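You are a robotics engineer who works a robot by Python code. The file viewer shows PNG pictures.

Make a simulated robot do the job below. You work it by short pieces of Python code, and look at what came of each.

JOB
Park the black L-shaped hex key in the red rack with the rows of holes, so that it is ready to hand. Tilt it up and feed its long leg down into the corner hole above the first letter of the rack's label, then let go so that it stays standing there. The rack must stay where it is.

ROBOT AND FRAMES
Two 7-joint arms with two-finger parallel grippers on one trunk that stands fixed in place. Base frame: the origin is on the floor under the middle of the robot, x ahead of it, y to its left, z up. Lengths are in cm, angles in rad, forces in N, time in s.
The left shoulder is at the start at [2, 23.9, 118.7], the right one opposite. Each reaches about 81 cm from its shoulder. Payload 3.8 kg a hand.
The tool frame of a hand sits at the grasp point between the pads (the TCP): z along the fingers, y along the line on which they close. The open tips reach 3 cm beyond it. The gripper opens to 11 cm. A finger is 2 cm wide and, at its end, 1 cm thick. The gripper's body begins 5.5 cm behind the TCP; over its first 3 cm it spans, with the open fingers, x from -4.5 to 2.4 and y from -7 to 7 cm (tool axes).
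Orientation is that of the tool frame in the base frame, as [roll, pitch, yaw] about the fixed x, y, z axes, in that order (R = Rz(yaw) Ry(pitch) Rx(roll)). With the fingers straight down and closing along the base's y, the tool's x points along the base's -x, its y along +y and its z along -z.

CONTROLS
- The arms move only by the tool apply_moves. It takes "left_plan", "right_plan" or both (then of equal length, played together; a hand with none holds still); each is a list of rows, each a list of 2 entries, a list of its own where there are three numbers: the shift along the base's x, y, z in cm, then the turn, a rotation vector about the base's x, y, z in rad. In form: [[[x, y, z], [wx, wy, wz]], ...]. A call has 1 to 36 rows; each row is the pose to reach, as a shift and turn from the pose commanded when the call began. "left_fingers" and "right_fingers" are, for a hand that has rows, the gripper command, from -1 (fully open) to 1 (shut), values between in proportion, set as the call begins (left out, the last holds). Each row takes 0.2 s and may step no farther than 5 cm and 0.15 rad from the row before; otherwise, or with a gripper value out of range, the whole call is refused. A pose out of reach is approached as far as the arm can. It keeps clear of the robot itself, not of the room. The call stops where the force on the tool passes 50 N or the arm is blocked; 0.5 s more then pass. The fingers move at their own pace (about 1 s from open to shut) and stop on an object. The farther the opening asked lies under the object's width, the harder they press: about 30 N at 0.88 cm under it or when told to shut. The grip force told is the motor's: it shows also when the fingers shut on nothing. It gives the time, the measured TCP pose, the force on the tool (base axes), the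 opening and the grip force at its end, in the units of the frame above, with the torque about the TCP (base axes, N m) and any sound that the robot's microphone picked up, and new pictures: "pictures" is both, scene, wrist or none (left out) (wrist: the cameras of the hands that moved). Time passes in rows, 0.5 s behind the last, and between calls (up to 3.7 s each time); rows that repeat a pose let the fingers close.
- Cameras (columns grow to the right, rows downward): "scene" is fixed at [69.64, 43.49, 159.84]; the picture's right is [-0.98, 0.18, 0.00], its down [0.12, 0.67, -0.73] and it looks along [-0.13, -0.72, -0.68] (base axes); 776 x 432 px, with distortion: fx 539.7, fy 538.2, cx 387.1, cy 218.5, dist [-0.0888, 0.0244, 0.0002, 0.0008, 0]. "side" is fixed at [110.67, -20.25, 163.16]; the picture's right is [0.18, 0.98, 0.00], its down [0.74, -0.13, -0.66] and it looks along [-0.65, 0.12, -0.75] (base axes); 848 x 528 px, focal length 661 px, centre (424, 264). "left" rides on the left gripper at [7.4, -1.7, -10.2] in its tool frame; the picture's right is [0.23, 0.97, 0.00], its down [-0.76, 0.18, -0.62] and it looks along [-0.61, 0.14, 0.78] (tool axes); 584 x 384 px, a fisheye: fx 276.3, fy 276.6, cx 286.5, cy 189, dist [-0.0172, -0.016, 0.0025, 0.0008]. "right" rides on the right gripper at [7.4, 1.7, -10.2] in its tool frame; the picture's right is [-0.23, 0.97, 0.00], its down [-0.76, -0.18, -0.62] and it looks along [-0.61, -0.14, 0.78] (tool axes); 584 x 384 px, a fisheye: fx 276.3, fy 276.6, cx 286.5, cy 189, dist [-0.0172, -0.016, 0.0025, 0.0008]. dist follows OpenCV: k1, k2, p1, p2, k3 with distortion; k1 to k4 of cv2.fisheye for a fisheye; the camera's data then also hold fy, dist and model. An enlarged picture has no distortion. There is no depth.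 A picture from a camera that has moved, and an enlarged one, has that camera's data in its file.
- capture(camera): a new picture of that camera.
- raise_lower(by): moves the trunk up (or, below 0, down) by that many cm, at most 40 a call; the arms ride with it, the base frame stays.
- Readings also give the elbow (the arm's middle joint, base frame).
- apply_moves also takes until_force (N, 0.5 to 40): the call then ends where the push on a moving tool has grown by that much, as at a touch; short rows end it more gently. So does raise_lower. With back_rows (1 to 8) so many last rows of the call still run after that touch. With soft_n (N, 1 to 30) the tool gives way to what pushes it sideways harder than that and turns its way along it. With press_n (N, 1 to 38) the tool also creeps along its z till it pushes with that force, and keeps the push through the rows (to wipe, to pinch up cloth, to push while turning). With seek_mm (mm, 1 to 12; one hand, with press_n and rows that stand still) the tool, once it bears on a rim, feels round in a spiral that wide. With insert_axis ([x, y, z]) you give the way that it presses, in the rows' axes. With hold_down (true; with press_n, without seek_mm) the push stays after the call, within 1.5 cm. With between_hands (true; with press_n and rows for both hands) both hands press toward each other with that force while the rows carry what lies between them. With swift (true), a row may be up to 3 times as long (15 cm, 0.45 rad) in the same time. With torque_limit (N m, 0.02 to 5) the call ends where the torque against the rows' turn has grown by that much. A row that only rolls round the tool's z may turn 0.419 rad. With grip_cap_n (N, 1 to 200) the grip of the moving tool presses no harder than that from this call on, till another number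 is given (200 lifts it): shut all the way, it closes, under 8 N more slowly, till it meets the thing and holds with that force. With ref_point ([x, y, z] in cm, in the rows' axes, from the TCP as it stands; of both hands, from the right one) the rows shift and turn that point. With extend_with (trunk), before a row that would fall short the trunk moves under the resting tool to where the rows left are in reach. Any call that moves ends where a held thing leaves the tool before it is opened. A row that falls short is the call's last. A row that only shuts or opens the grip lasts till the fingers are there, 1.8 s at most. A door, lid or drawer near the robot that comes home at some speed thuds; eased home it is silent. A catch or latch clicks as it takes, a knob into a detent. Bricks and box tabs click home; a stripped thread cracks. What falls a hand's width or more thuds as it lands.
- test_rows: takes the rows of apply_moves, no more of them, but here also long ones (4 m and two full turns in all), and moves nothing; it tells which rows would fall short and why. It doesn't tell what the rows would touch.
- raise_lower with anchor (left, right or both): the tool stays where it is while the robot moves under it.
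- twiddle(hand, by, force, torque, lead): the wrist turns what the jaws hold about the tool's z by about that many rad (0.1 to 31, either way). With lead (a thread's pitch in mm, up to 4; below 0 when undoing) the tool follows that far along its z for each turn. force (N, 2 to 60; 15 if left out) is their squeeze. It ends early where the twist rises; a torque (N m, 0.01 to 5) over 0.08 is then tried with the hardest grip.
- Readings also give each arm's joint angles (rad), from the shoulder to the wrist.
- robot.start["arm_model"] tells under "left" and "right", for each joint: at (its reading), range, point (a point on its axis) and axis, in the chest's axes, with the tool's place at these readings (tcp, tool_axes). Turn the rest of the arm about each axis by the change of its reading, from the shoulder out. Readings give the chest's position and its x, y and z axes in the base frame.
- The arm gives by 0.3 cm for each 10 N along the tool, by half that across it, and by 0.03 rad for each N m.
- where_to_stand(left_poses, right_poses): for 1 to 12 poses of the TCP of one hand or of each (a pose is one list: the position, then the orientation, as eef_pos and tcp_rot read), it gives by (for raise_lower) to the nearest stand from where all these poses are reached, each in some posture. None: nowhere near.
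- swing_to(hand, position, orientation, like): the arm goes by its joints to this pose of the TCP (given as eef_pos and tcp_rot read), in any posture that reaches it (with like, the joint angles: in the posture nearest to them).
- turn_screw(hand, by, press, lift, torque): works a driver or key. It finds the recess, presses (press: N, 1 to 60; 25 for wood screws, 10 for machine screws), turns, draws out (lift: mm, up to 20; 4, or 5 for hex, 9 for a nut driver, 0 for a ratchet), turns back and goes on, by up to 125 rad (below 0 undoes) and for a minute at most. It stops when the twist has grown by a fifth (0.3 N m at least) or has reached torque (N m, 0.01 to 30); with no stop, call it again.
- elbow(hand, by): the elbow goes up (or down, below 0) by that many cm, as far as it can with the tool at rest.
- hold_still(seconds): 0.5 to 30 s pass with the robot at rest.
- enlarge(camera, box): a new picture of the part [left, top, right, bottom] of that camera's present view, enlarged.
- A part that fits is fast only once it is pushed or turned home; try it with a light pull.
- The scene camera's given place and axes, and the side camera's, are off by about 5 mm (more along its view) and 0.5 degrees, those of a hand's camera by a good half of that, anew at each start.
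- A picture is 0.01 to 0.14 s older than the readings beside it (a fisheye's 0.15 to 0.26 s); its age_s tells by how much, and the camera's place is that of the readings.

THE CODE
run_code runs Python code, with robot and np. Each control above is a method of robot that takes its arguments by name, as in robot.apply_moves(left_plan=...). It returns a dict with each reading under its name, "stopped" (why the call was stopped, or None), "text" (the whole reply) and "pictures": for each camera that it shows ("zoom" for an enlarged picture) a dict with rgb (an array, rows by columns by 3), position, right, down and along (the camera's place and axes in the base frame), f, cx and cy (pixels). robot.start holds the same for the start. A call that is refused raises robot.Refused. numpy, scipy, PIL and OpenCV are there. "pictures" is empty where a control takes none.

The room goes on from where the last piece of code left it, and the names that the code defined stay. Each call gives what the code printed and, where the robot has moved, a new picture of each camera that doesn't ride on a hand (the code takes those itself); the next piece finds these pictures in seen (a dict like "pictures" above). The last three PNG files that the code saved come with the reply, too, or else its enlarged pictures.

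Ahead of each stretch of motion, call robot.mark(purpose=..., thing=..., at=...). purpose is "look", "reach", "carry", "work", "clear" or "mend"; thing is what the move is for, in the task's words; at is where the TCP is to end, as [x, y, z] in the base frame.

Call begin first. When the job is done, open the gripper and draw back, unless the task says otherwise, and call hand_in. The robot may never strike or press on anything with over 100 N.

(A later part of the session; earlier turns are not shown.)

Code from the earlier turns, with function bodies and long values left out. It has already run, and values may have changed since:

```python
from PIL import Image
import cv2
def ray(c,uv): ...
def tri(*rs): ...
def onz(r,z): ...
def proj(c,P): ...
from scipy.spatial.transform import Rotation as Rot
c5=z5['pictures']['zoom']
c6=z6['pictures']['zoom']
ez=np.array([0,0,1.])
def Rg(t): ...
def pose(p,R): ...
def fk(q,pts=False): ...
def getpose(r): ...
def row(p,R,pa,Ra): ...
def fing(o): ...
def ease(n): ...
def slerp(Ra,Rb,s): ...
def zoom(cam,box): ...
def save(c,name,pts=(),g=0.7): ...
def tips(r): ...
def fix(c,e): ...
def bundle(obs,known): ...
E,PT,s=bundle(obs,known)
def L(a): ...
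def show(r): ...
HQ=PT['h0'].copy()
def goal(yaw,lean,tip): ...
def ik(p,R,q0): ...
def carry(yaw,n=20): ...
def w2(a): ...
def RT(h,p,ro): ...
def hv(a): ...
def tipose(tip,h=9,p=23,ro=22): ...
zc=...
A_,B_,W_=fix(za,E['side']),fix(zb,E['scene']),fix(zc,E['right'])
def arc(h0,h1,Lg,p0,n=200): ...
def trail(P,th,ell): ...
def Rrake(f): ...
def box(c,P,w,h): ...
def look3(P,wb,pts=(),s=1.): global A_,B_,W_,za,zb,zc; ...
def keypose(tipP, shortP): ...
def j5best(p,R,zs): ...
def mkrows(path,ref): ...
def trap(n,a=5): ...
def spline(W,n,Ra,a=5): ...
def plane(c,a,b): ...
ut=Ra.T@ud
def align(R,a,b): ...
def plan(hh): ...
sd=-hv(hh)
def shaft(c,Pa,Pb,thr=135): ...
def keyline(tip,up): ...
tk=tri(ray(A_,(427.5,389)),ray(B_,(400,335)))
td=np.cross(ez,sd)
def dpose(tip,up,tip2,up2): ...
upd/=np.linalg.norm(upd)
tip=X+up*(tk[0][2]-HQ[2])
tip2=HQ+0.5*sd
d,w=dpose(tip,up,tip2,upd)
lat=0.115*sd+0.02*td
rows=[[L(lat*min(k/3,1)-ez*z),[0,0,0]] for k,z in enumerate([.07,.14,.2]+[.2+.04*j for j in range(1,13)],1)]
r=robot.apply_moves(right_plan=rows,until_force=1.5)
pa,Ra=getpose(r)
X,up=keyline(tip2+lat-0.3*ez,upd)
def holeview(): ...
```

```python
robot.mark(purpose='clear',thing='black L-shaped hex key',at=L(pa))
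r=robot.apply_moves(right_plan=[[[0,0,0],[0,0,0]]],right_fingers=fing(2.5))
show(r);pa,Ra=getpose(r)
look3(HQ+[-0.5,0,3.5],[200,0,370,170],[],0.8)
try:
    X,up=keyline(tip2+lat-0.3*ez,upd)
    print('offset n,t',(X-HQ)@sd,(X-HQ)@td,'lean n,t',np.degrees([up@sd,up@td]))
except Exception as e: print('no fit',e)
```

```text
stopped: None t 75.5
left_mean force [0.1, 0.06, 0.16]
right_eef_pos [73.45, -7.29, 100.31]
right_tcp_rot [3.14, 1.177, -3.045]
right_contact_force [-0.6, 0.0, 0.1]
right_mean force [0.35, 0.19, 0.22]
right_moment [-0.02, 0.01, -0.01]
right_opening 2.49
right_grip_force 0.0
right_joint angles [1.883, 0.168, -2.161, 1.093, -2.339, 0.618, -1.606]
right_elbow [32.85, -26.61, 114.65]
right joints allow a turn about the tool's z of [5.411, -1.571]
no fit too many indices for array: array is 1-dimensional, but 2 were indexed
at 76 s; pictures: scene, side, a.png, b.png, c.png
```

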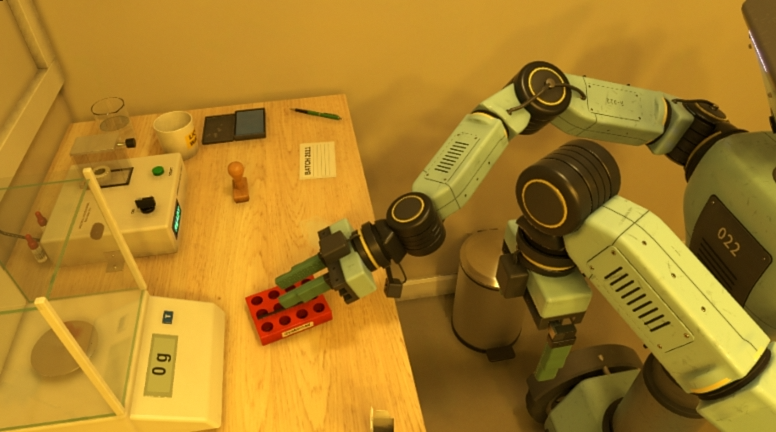

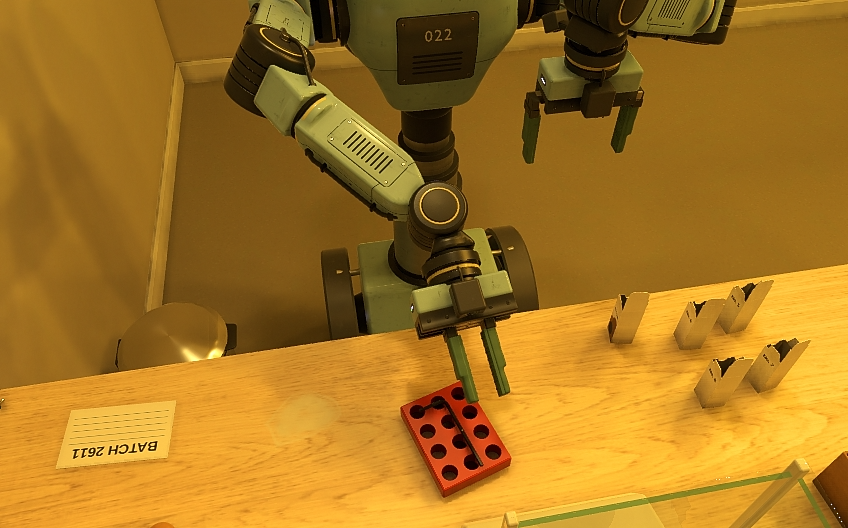

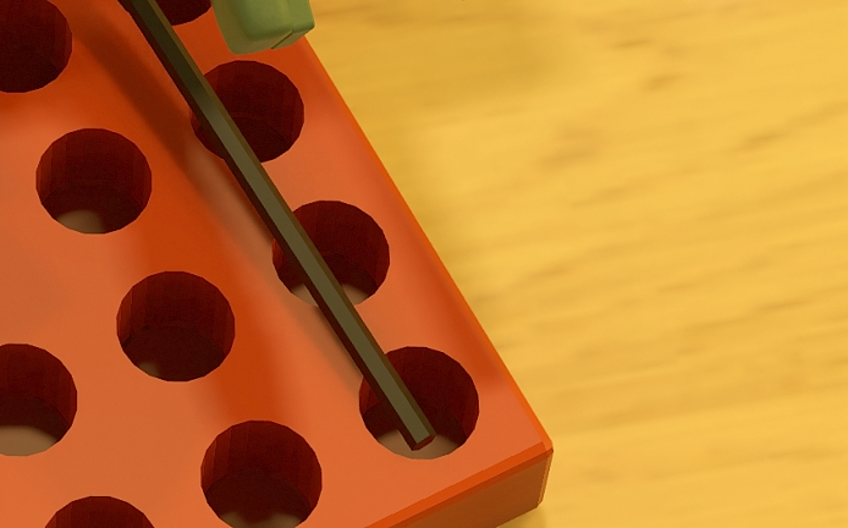

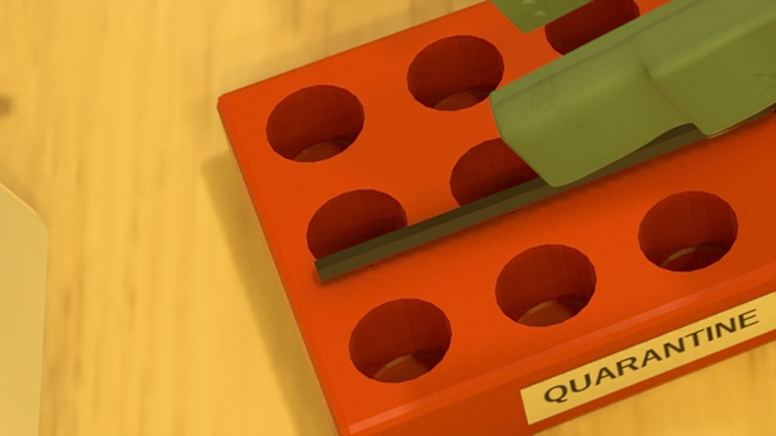

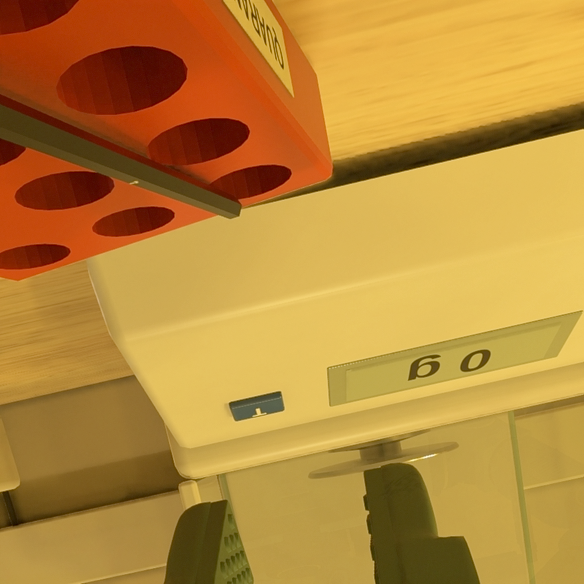

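```python
look3(np.array([76,-10,92.2]),[120,0,340,130],[],1.3)
```

```text
at 76 s; pictures: a.png, b.png, c.png
```

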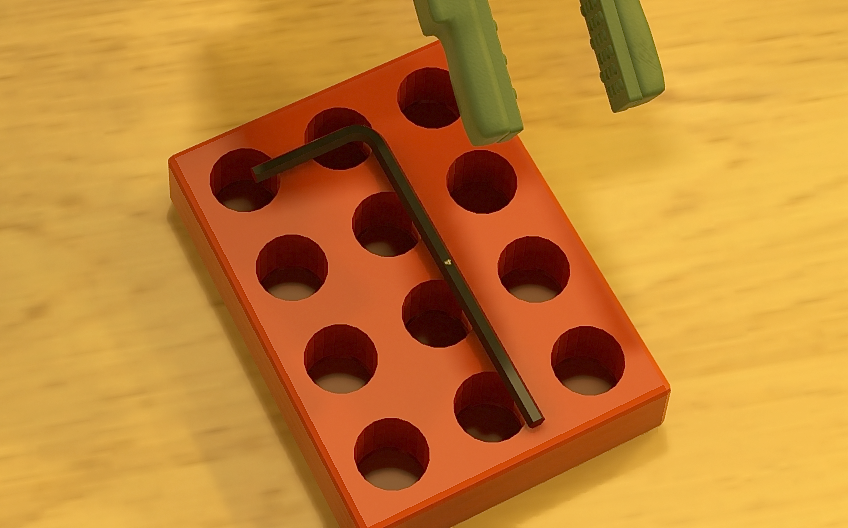

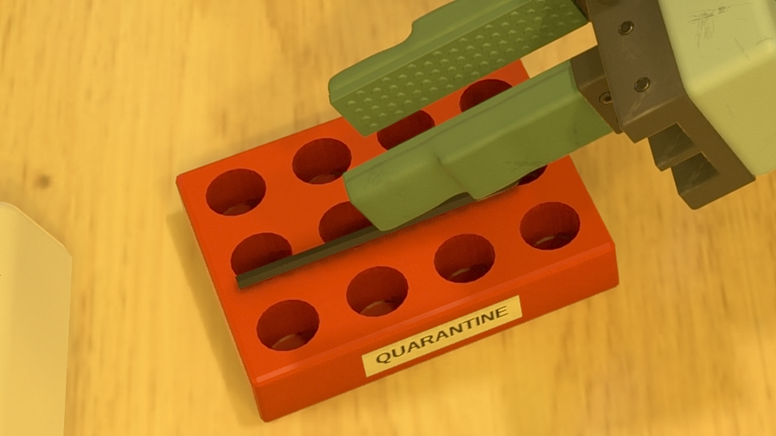

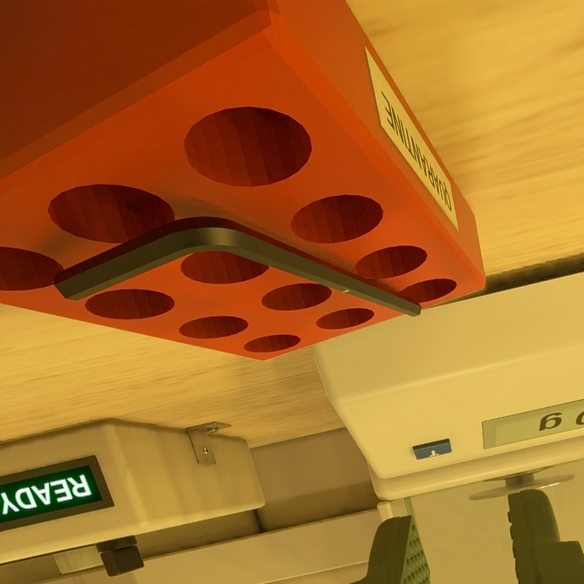

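```python
e1=PT['h0']-PT['h3'];e1[2]=0;e1/=np.linalg.norm(e1);e2=np.cross(ez,e1)
def rk(P): return np.array([(P-HQ)@e1,(P-HQ)@e2,P[2]-HQ[2]])
tk=tri(ray(A_,(536,422)),ray(B_,(238,282)),ray(W_,(418,310)));sk=tri(ray(A_,(255,174)),ray(W_,(63,287)))
print(tk,sk)
zk=HQ[2]+0.2
T3=onz(ray(A_,(536,422)),zk);M3=onz(ray(A_,(389,165)),zk);U3=(T3-M3)/np.linalg.norm(T3-M3);B3=T3-9.25*U3
h3=np.degrees(np.arctan2(U3[1],U3[0]));print(h3,B3,rk(B3),rk(T3),np.degrees(np.arctan2(e1[1],e1[0])))
R3=RT(h3,50,0);C3=B3+1.55*U3-0.2*ez;p3=C3-3*R3[:,2]-R3[:,0];print(rk(C3),p3)
def leanpose(Ut,Dt,tipt,lh,th,tip):
    l=hv(lh);th=np.radians(th);U=-l*np.sin(th)-ez*np.cos(th);D=l*np.cos(th)-ez*np.sin(th)
    Dt=Dt-Ut*(Dt@Ut);Dt/=np.linalg.norm(Dt)
    R=np.c_[U,D,np.cross(U,D)]@np.c_[Ut,Dt,np.cross(Ut,Dt)].T
    return tip-R@tipt,R
Ut=R3.T@U3;tipt=R3.T@(T3-p3+0.5*ez);Dt=np.array([0,-1.,0])
for lh in (115,123,130):
    seq=[(p3+2*ez,R3),(p3,R3),(p3-3.8*e1,R3),(p3-3.8*e1-0.5*ez,R3),(p3-3.8*e1+3*ez,R3),leanpose(Ut,Dt,tipt,lh,30,HQ+ez),leanpose(Ut,Dt,tipt,lh,40,HQ-1.65*ez-0.75*hv(lh))]
    q=np.array(r['right_joint angles'])
    for p,R in seq: q=ik(p,R,q)
    print(lh,seq[-1][0],q,robot.test_rows(right_plan=mkrows(seq,(pa,Ra)))['text'])
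```

```text
(array([80.683, -7.791, 92.434]), [np.float64(0.4727703391196863), np.float64(0.353478152847041), np.float64(0.7531807462683231)]) (array([ 72.914, -13.837,  92.594]), [np.float64(0.1253164835048053), np.float64(0.12531648350479246)])
15.665578603946127 [ 71.834 -10.759  92.393] [-8.321 -2.026  0.2  ] [ 0.929 -2.033  0.2  ] 15.708312910333813
[-6.771 -2.027  0.   ] [ 72.207 -10.655  95.134]
115 [75.174 -3.021 97.332] [ 1.603 -0.063 -1.667  0.639 -2.375  0.865  0.292] every row is in reach
123 [74.722 -3.629 97.332] [ 1.554  0.063 -1.525  0.808 -2.427  0.829  0.157] every row is in reach
130 [74.399 -4.208 97.332] [ 1.542  0.142 -1.501  0.889 -2.349  0.754  0.02 ] every row is in reach
at 76 s; pictures: scene, side
```

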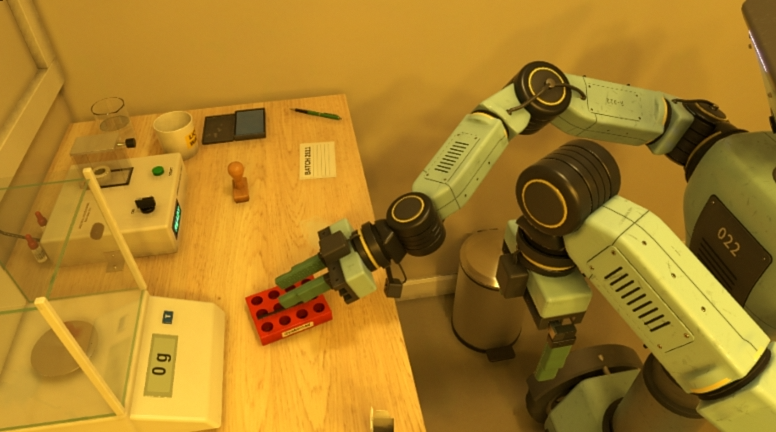

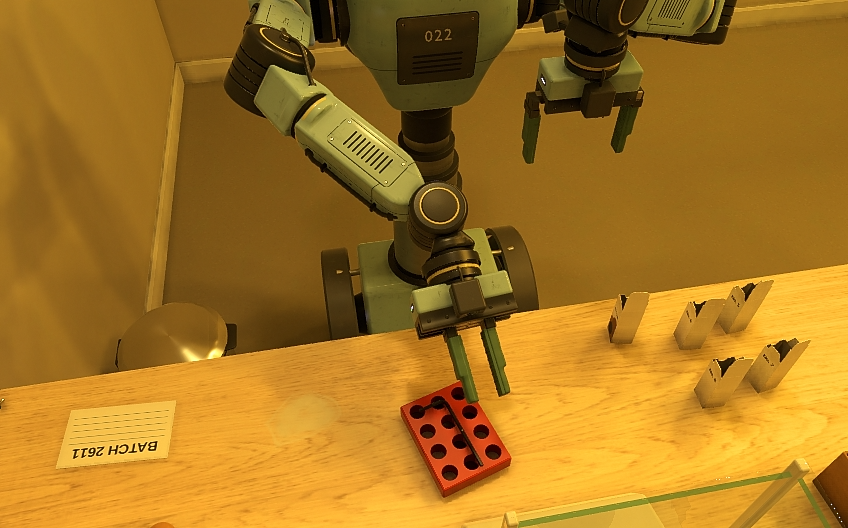

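```python
C3=B3+1.42*U3-0.2*ez;p3=C3-3*R3[:,2]-R3[:,0]-np.array([0.05,0.15,0])
tgt=p3+0.9*ez
path=[]
for s in ease(8):
    p=pa+(tgt-pa)*s;p[2]=pa[2]+(tgt[2]-pa[2])*s**1.5;path.append((p,slerp(Ra,R3,s)))
robot.mark(purpose='mend',thing='black L-shaped hex key',at=L(p3))
r=robot.apply_moves(right_plan=mkrows(path,(pa,Ra)),right_fingers=fing(1.8))
show(r);print(pose(*path[-1]));pa,Ra=getpose(r)
look3(np.array([75.5,-10,92.6]),[230,60,350,180],tips(r),1.1)
```

```text
stopped: None t 77.8
right_eef_pos [72.2, -10.79, 96.2]
right_tcp_rot [3.14, 0.7, -2.868]
right_contact_force [0.7, 1.0, -0.1]
right_moment [0.01, -0.03, -0.02]
right_opening 1.9
right_grip_force 0.0
right_joint angles [1.798, 0.194, -1.986, 0.815, -1.4, 0.799, -2.752]
right_elbow [33.6, -27.22, 112.71]
right joints allow a turn about the tool's z of [5.934, -0.175]
[72.03167915270829, -10.839826627790828, 96.03427062527044, -3.141592653589793, 0.6981317007977323, -2.8681767277209564]
at 78 s; pictures: scene, side, a.png, b.png, c.png
```

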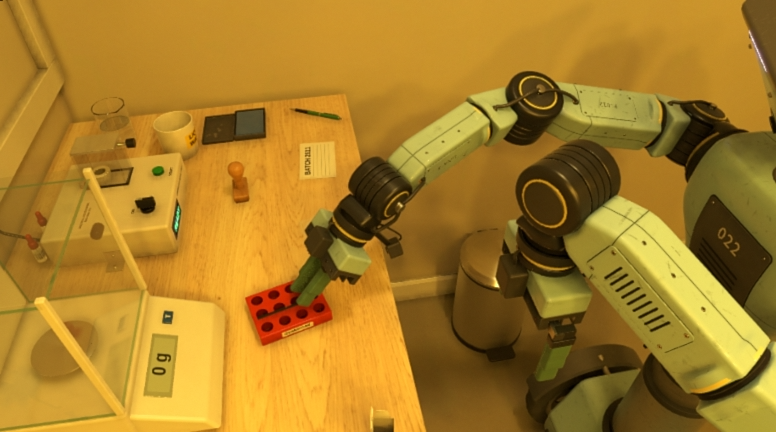

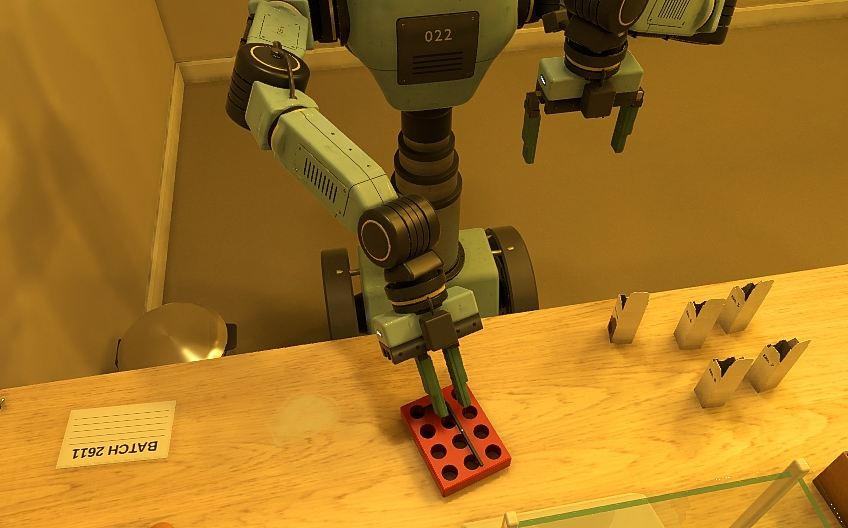

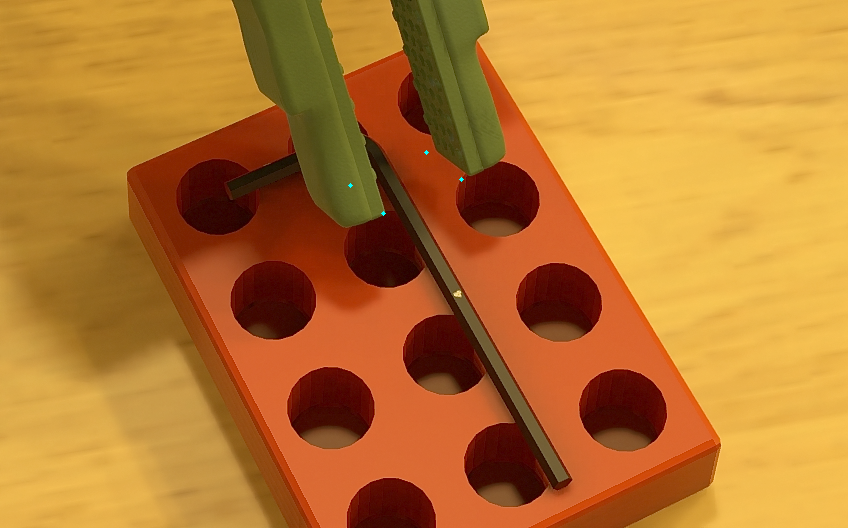

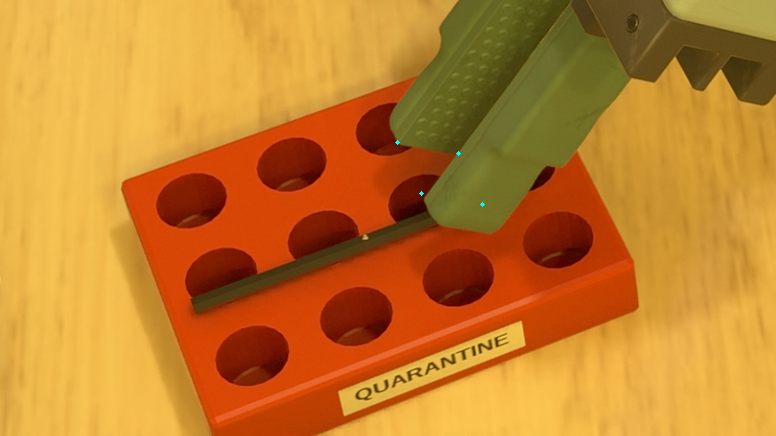

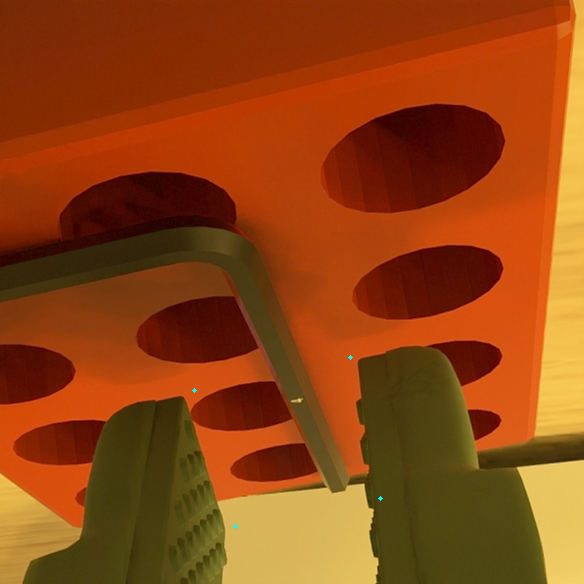

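```python
print('corner',rk(pa+3*Ra[:,2]+Ra[:,0]),'tip',rk(tri(ray(A_,(562,484)),ray(B_,(194,305)))[0]))
f1=tri(ray(A_,(384,213)),ray(B_,(393,141)))[0];print('finger seen - told',f1-(pa+Ra@[-0.95,-1.05,2.97]))
lat=-0.15*e1+0.04*e2
rows=[[L(lat*min(k/3,1)-ez*z),[0,0,0]] for k,z in enumerate([.25,.55,.78]+[.78+.05*j for j in range(1,11)],1)]
tr=robot.test_rows(right_plan=rows+[[L(lat-1.0*ez-4*e1+0.6*e2),[0,0,0]],[L(lat-1.6*ez-4*e1+0.5*e2),[0,0,0]]])['text'];print(tr)
robot.mark(purpose='mend',thing='black L-shaped hex key',at=L(pa+lat-1.05*ez))
r=robot.apply_moves(right_plan=rows,until_force=1.8)
show(r)
if r['stopped']:
    r=robot.apply_moves(right_plan=[[[0,0,0],[0,0,0]]],right_fingers=1.0,grip_cap_n=8)
    show(r)
pa,Ra=getpose(r);r_pinch=r
look3(np.array([75.5,-10,92.6]),[230,60,350,180],tips(r),1.1);zq1=zc
```

```text
corner [-6.809 -2.15   1.068] tip [ 0.926 -2.042  0.193]
finger seen - told [0.109 0.128 0.13 ]
every row is in reach
stopped: stopped in row 10 (right hand): the force on the tool changed by as much as was asked; the commanded pose now lies on the row's line, as far along as the tool got t 80.4
right_eef_pos [71.84, -10.79, 95.15]
right_tcp_rot [-3.141, 0.7, -2.868]
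right_contact_force [0.8, 0.3, -0.2]
right_moment [0.0, -0.02, 0.01]
right_opening 1.9
right_grip_force 0.0
right_joint angles [1.791, 0.202, -2.0, 0.843, -1.419, 0.778, -2.724]
right_elbow [33.5, -27.69, 112.53]
right joints allow a turn about the tool's z of [5.934, -0.175]
stopped: None t 81.9
left_mean force [0.11, -0.1, 0.07]
right_eef_pos [71.84, -10.78, 95.15]
right_tcp_rot [-3.141, 0.7, -2.868]
right_contact_force [0.1, -0.6, 0.0]
right_mean force [0.01, -0.01, 0.2]
right_moment [0.01, 0.01, 0.02]
right_opening 0.41
right_grip_force 10.2
right_joint angles [1.791, 0.202, -2.0, 0.845, -1.421, 0.777, -2.723]
right_elbow [33.35, -27.94, 112.27]
right joints allow a turn about the tool's z of [5.934, -0.175]
at 82 s; pictures: scene, side, a.png, b.png, c.png
```

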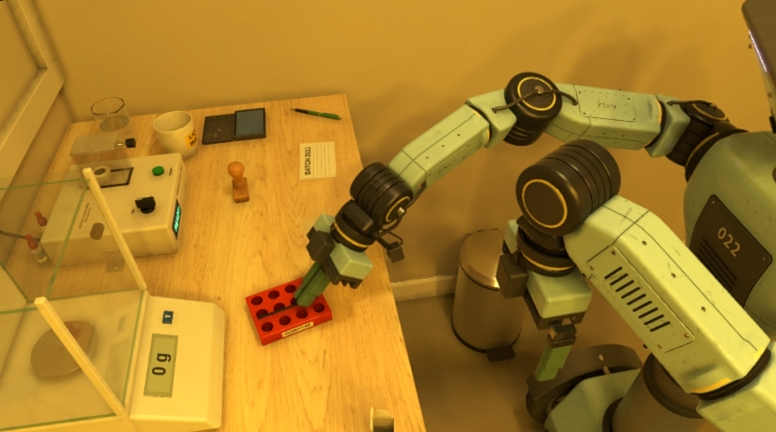

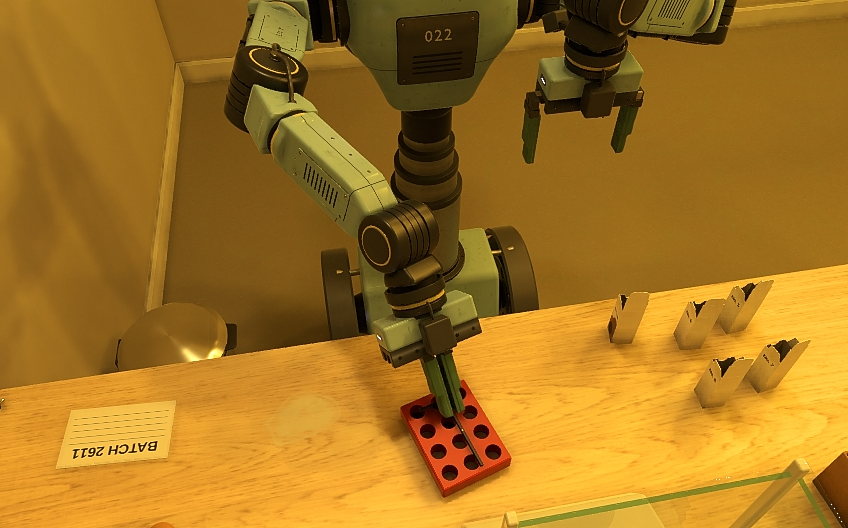

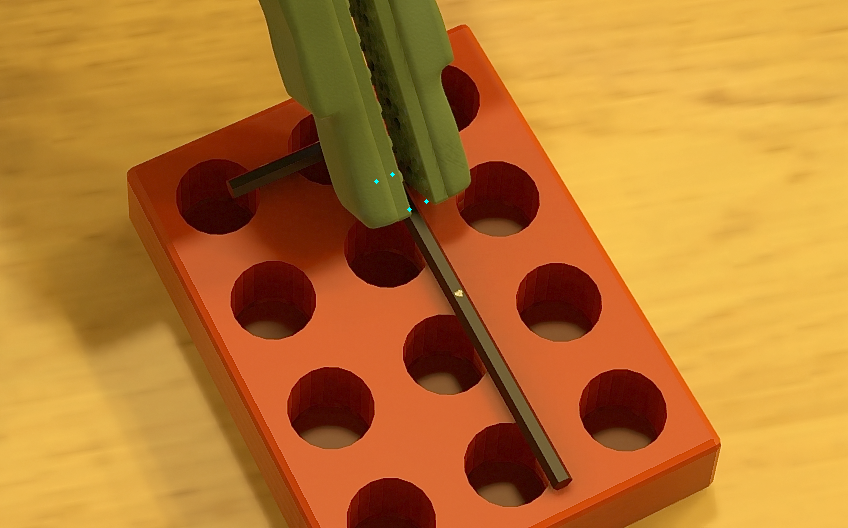

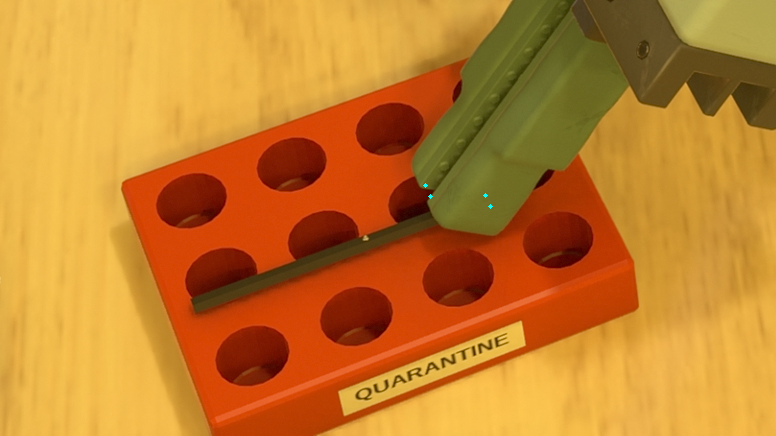

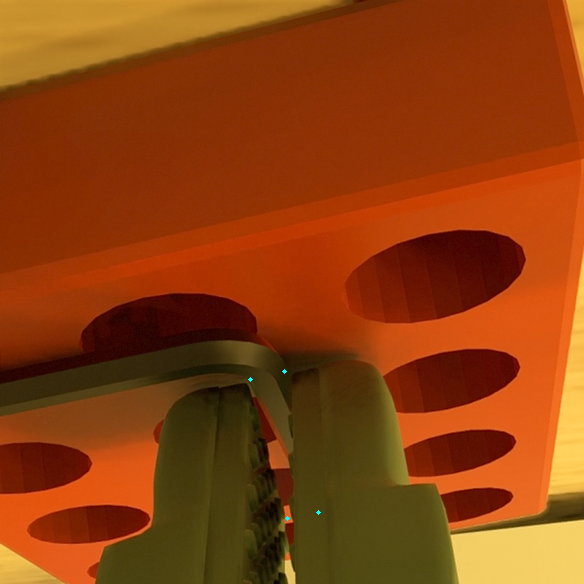

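```python
d=-4.0*e1+0.75*e2
robot.mark(purpose='mend',thing='black L-shaped hex key',at=L(pa+d+0.08*ez))
rows=[[L(d*s+ez*z),[0,0,0]] for s,z in ((0,.2),(.1,.28),(.3,.28),(.55,.28),(.8,.24),(.95,.15),(1,.08))]
r=robot.apply_moves(right_plan=rows)
show(r);pa,Ra=getpose(r)
look3(np.array([72,-10.5,92.6]),[230,60,350,180],tips(r),1.1);zq2=zc
```

```text
stopped: None t 83.6
right_eef_pos [67.85, -11.06, 95.13]
right_tcp_rot [3.141, 0.702, -2.867]
right_contact_force [1.3, 0.5, -0.1]
right_moment [0.02, 0.03, -0.02]
right_opening 0.41
right_grip_force 10.2
right_joint angles [1.894, 0.323, -2.077, 1.169, -1.546, 0.738, -2.473]
right_elbow [31.92, -31.84, 115.5]
right joints allow a turn about the tool's z of [5.585, -0.524]
at 84 s; pictures: scene, side, a.png, b.png, c.png
```

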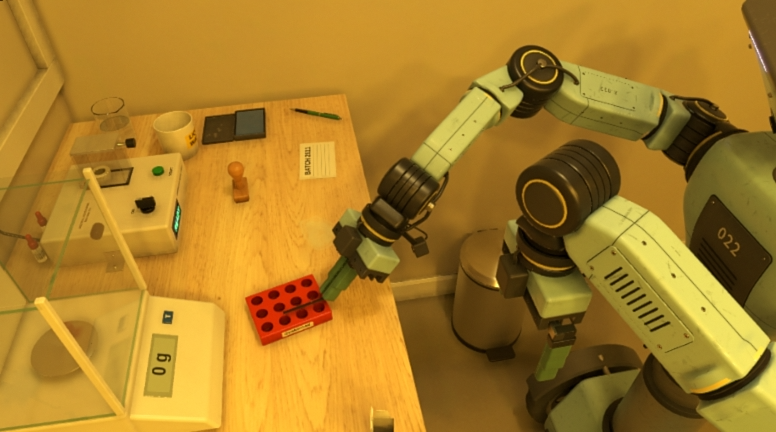

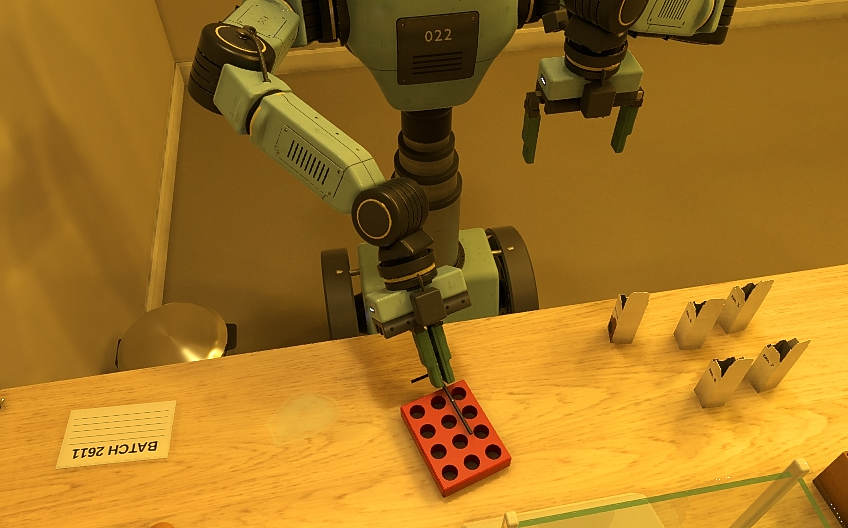

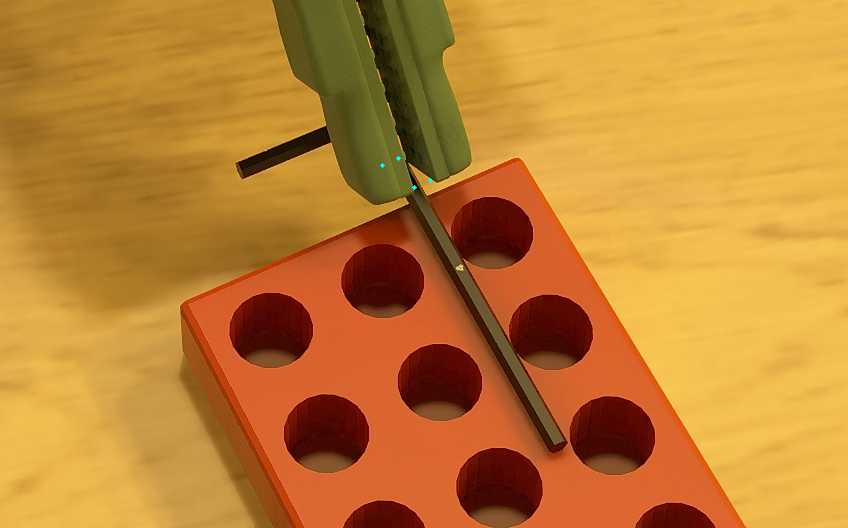

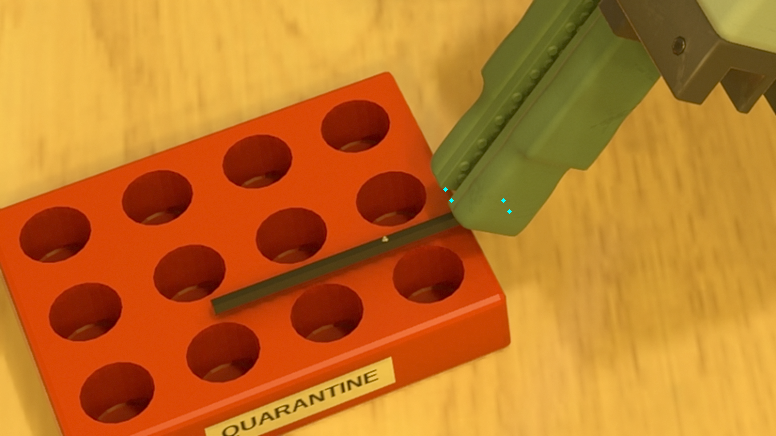

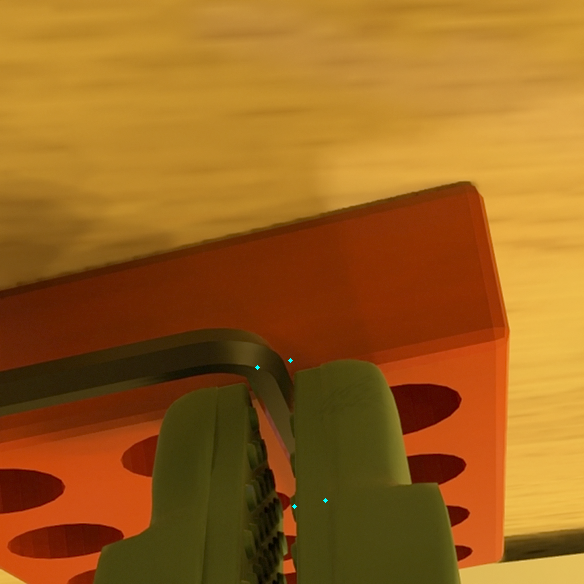

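```python
print('tip',rk(tri(ray(A_,(558,446)),ray(B_,(213,308)))[0]),'4',rk(tri(ray(A_,(460,268)),ray(B_,(385,239)))[0]),'corner',rk(pa+3*Ra[:,2]+Ra[:,0]))
robot.mark(purpose='mend',thing='black L-shaped hex key',at=L(pa))
r=robot.apply_moves(right_plan=[[[0,0,0],[0,0,0]]],right_fingers=fing(1.5))
show(r);pa,Ra=getpose(r)
```

```text
tip [-2.982 -1.255  0.241] 4 [-7.678 -1.216  0.475] corner [-11.063  -1.234   0.   ]
stopped: None t 84.2
left_mean force [-0.22, 0.27, 0.08]
right_eef_pos [67.87, -11.07, 95.14]
right_tcp_rot [3.141, 0.7, -2.866]
right_contact_force [-0.8, 0.2, 0.0]
right_mean force [-0.14, 0.01, -0.02]
right_moment [-0.02, 0.0, 0.03]
right_opening 1.49
right_grip_force 0.1
right_joint angles [1.894, 0.323, -2.077, 1.169, -1.545, 0.738, -2.475]
right_elbow [31.92, -31.84, 115.5]
right joints allow a turn about the tool's z of [5.585, -0.524]
at 84 s; pictures: scene, side
```

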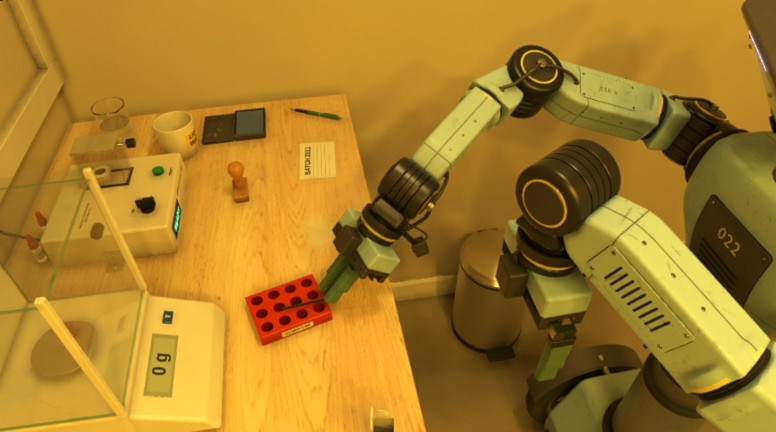

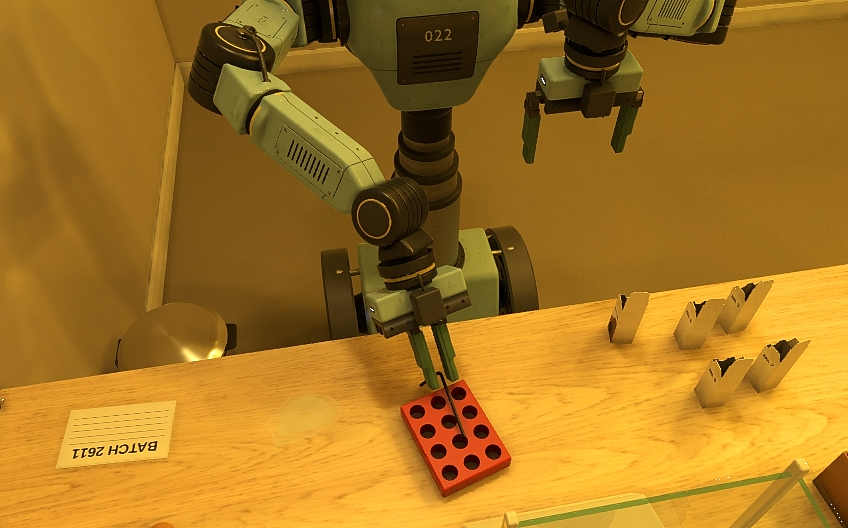

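```python
look3(np.array([72,-10.5,92.6]),[190,20,350,180],tips(r),1.1)
```

```text
at 84 s; pictures: a.png, b.png, c.png
```

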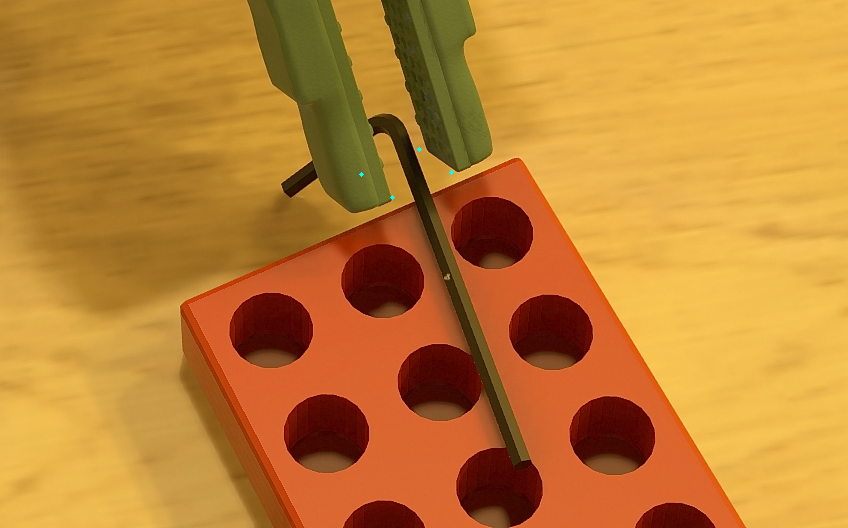

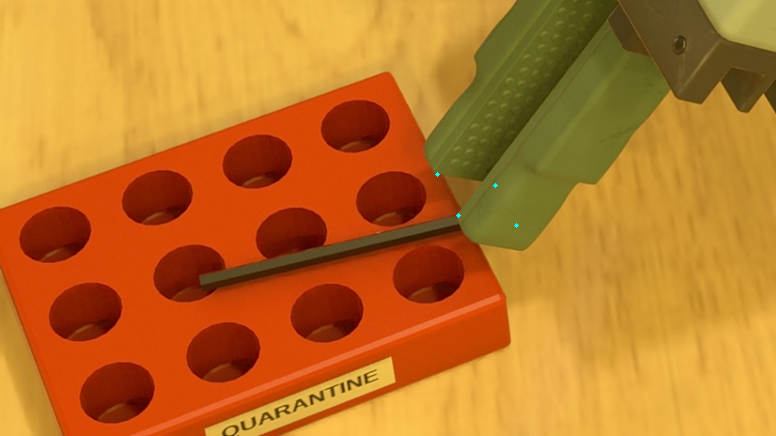

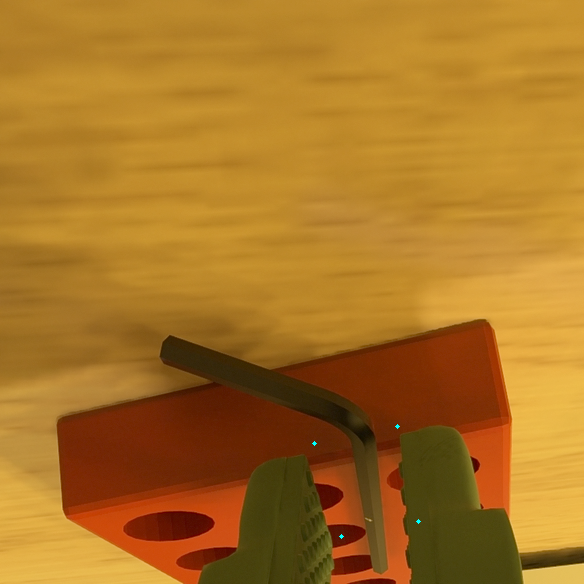

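```python
tk=tri(ray(A_,(521,464)),ray(B_,(201,281)));T4=tk[0]
M4=onz(ray(A_,(405,150)),HQ[2]+0.23);T4[2]=HQ[2]+0.23;U4=(T4-M4)/np.linalg.norm(T4-M4);B4=T4-9.25*U4
S4=onz(ray(A_,(286,191)),90.16)-B4
h4=np.degrees(np.arctan2(U4[1],U4[0]));rollk=np.degrees(np.arcsin(-S4[2]/np.linalg.norm(S4)))
print(tk[1],h4,rk(B4),np.linalg.norm(S4),S4@U4,rollk)
off=tri(ray(A_,(394,199)),ray(B_,(428,166)))[0]-(pa+Ra@[-0.95,-0.85,2.97]);print('seen - told',off)
off=np.array([0.1,0.08,0.05])
R4=Rot.from_rotvec(U4*np.radians(rollk-30)).as_matrix()@RT(h4,50,0)
m4=np.cross(R4[:,1],U4);print('m',m4,'y',R4[:,1])
C4=B4+1.45*U4+0.65*m4;p4=C4-3*R4[:,2]-R4[:,0]-off
print(p4-pa)
for y in (-1.75,-.75,.75,1.75):
    c=C4+y*R4[:,1];k=(HQ[2]-c[2])/-R4[2,0];print(y,rk(c-k*R4[:,0]))
print('rack edge',rk(onz(ray(A_,(420,202)),HQ[2]-.05)))
```

```text
[np.float64(0.007051065937743281), np.float64(0.007051065937721808)] 6.369398802308469 [-12.085  -0.688   0.23 ] 3.4265373729417417 0.0010177756217001114 41.3407282951606
seen - told [0.255 0.092 0.354]
m [-0.022  0.195 -0.98 ] y [-0.109  0.974  0.197]
[ 0.214  0.083 -0.52 ]
-1.75 [-10.035  -2.787   0.   ]
-0.75 [-10.105  -1.742   0.   ]
0.75 [-10.211  -0.174   0.   ]
1.75 [-10.281   0.871   0.   ]
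rack edge [-9.827 -1.093 -0.05 ]
at 84 s; pictures: none, as the robot has not moved
```

```python
p4=C4-3*R4[:,2]-R4[:,0]-np.array([0.17,0.1,0.14])
path=[(pa+(p4-pa)*s,slerp(Ra,R4,s)) for s in ease(5)]
robot.mark(purpose='reach',thing='black L-shaped hex key',at=L(p4))
r=robot.apply_moves(right_plan=mkrows(path,(pa,Ra)),until_force=2.5)
show(r);print(pose(*path[-1]));pa,Ra=getpose(r)
look3(np.array([72,-10.5,92.6]),[230,80,340,190],tips(r),1.1)
```

```text
stopped: None t 85.8
right_eef_pos [67.87, -11.18, 94.54]
right_tcp_rot [2.889, 0.681, 3.092]
right_contact_force [-0.2, -0.2, -1.1]
right_moment [0.0, 0.01, -0.03]
right_opening 1.49
right_grip_force 0.0
right_joint angles [1.869, 0.347, -2.059, 1.176, -1.539, 0.696, -2.255]
right_elbow [32.2, -32.46, 114.5]
right joints allow a turn about the tool's z of [5.411, -0.698]
[68.0137123067059, -11.00670431211142, 94.52954067776189, 2.8855287884762477, 0.6818587641559541, 3.089229899068628]
at 86 s; pictures: scene, side, a.png, b.png, c.png
```

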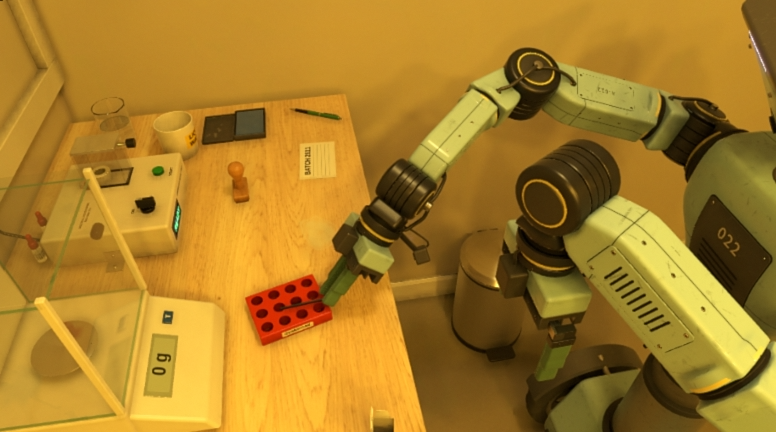

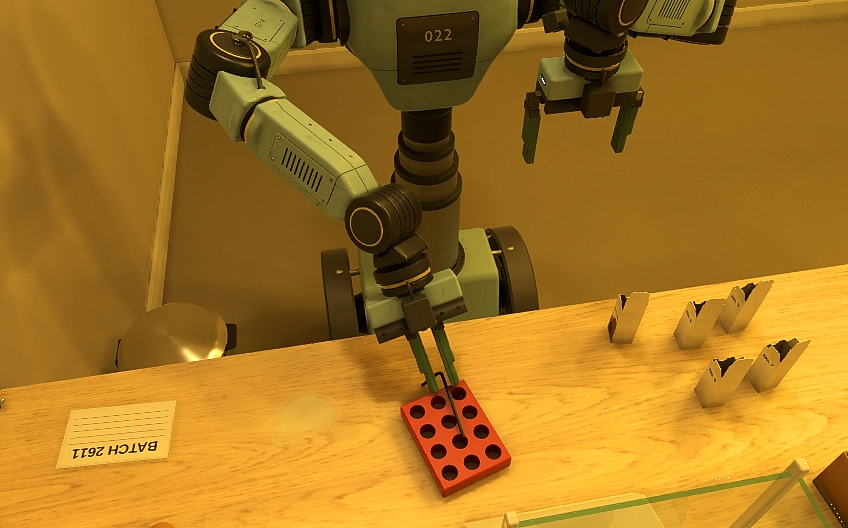

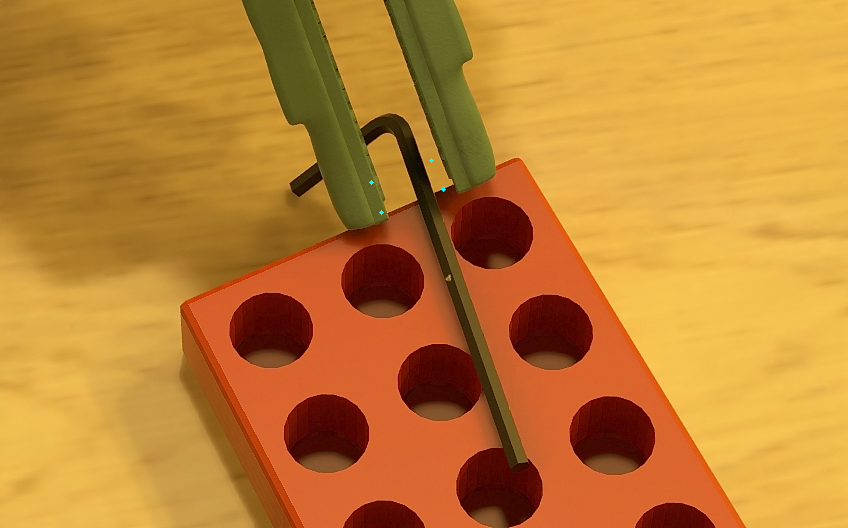

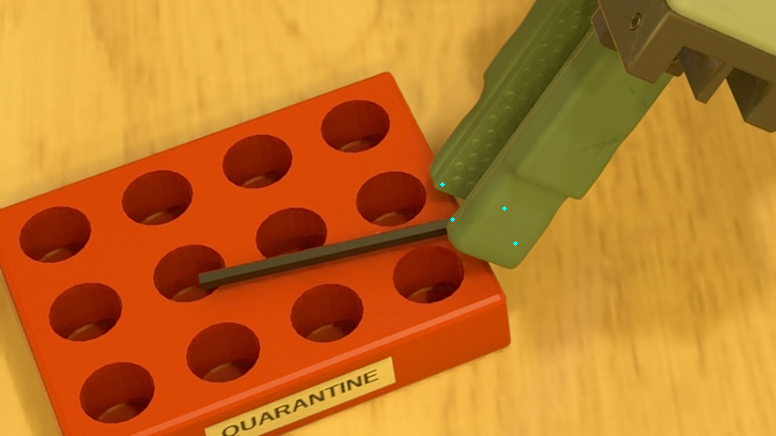

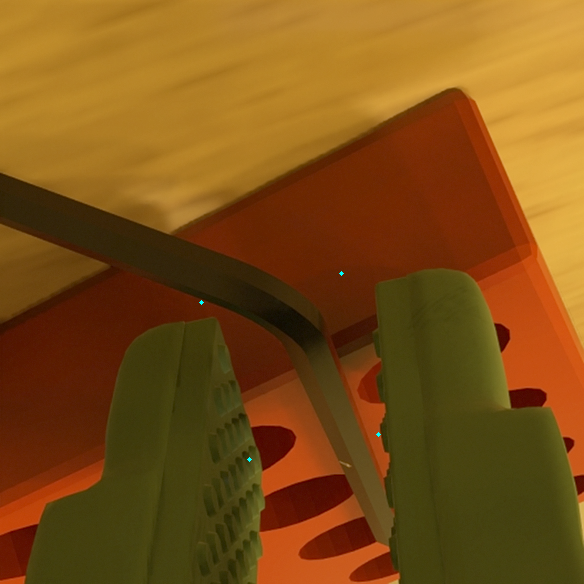

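```python
robot.mark(purpose='reach',thing='black L-shaped hex key',at=L(pa))
r=robot.apply_moves(right_plan=[[[0,0,0],[0,0,0]]],right_fingers=1.0,grip_cap_n=16)
show(r)
if 0.25<r['right_opening']<0.5:
    d=np.array([0.3,0.4,2.2])
    robot.mark(purpose='carry',thing='black L-shaped hex key',at=L(pa+d))
    r=robot.apply_moves(right_plan=[[L(d*[s**3,s**3,s]),[0,0,0]] for s in ease(5)])
    show(r)
pa,Ra=getpose(r)
look3(np.array([72,-10.5,94.6]),[200,60,350,210],tips(r),1.1);zk4=zc
```

```text
stopped: None t 87.2
left_mean force [-0.01, -0.1, 0.1]
right_eef_pos [67.89, -11.17, 94.54]
right_tcp_rot [2.889, 0.681, 3.092]
right_contact_force [-0.8, -0.5, -0.1]
right_mean force [0.13, -0.05, -0.13]
right_moment [-0.02, 0.0, -0.04]
right_opening 0.37
right_grip_force 15.4
right_joint angles [1.869, 0.347, -2.059, 1.176, -1.539, 0.695, -2.255]
right_elbow [32.2, -32.46, 114.5]
right joints allow a turn about the tool's z of [5.411, -0.698]
stopped: None t 88.5
right_eef_pos [68.37, -10.59, 96.89]
right_tcp_rot [2.889, 0.681, 3.092]
right_contact_force [-0.1, 0.8, -0.8]
right_moment [0.0, 0.01, 0.02]
right_opening 0.37
right_grip_force 15.7
right_joint angles [1.888, 0.332, -2.028, 1.141, -1.501, 0.74, -2.297]
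right_elbow [31.9, -31.65, 115.19]
right joints allow a turn about the tool's z of [5.411, -0.698]
at 89 s; pictures: scene, side, a.png, b.png, c.png
```

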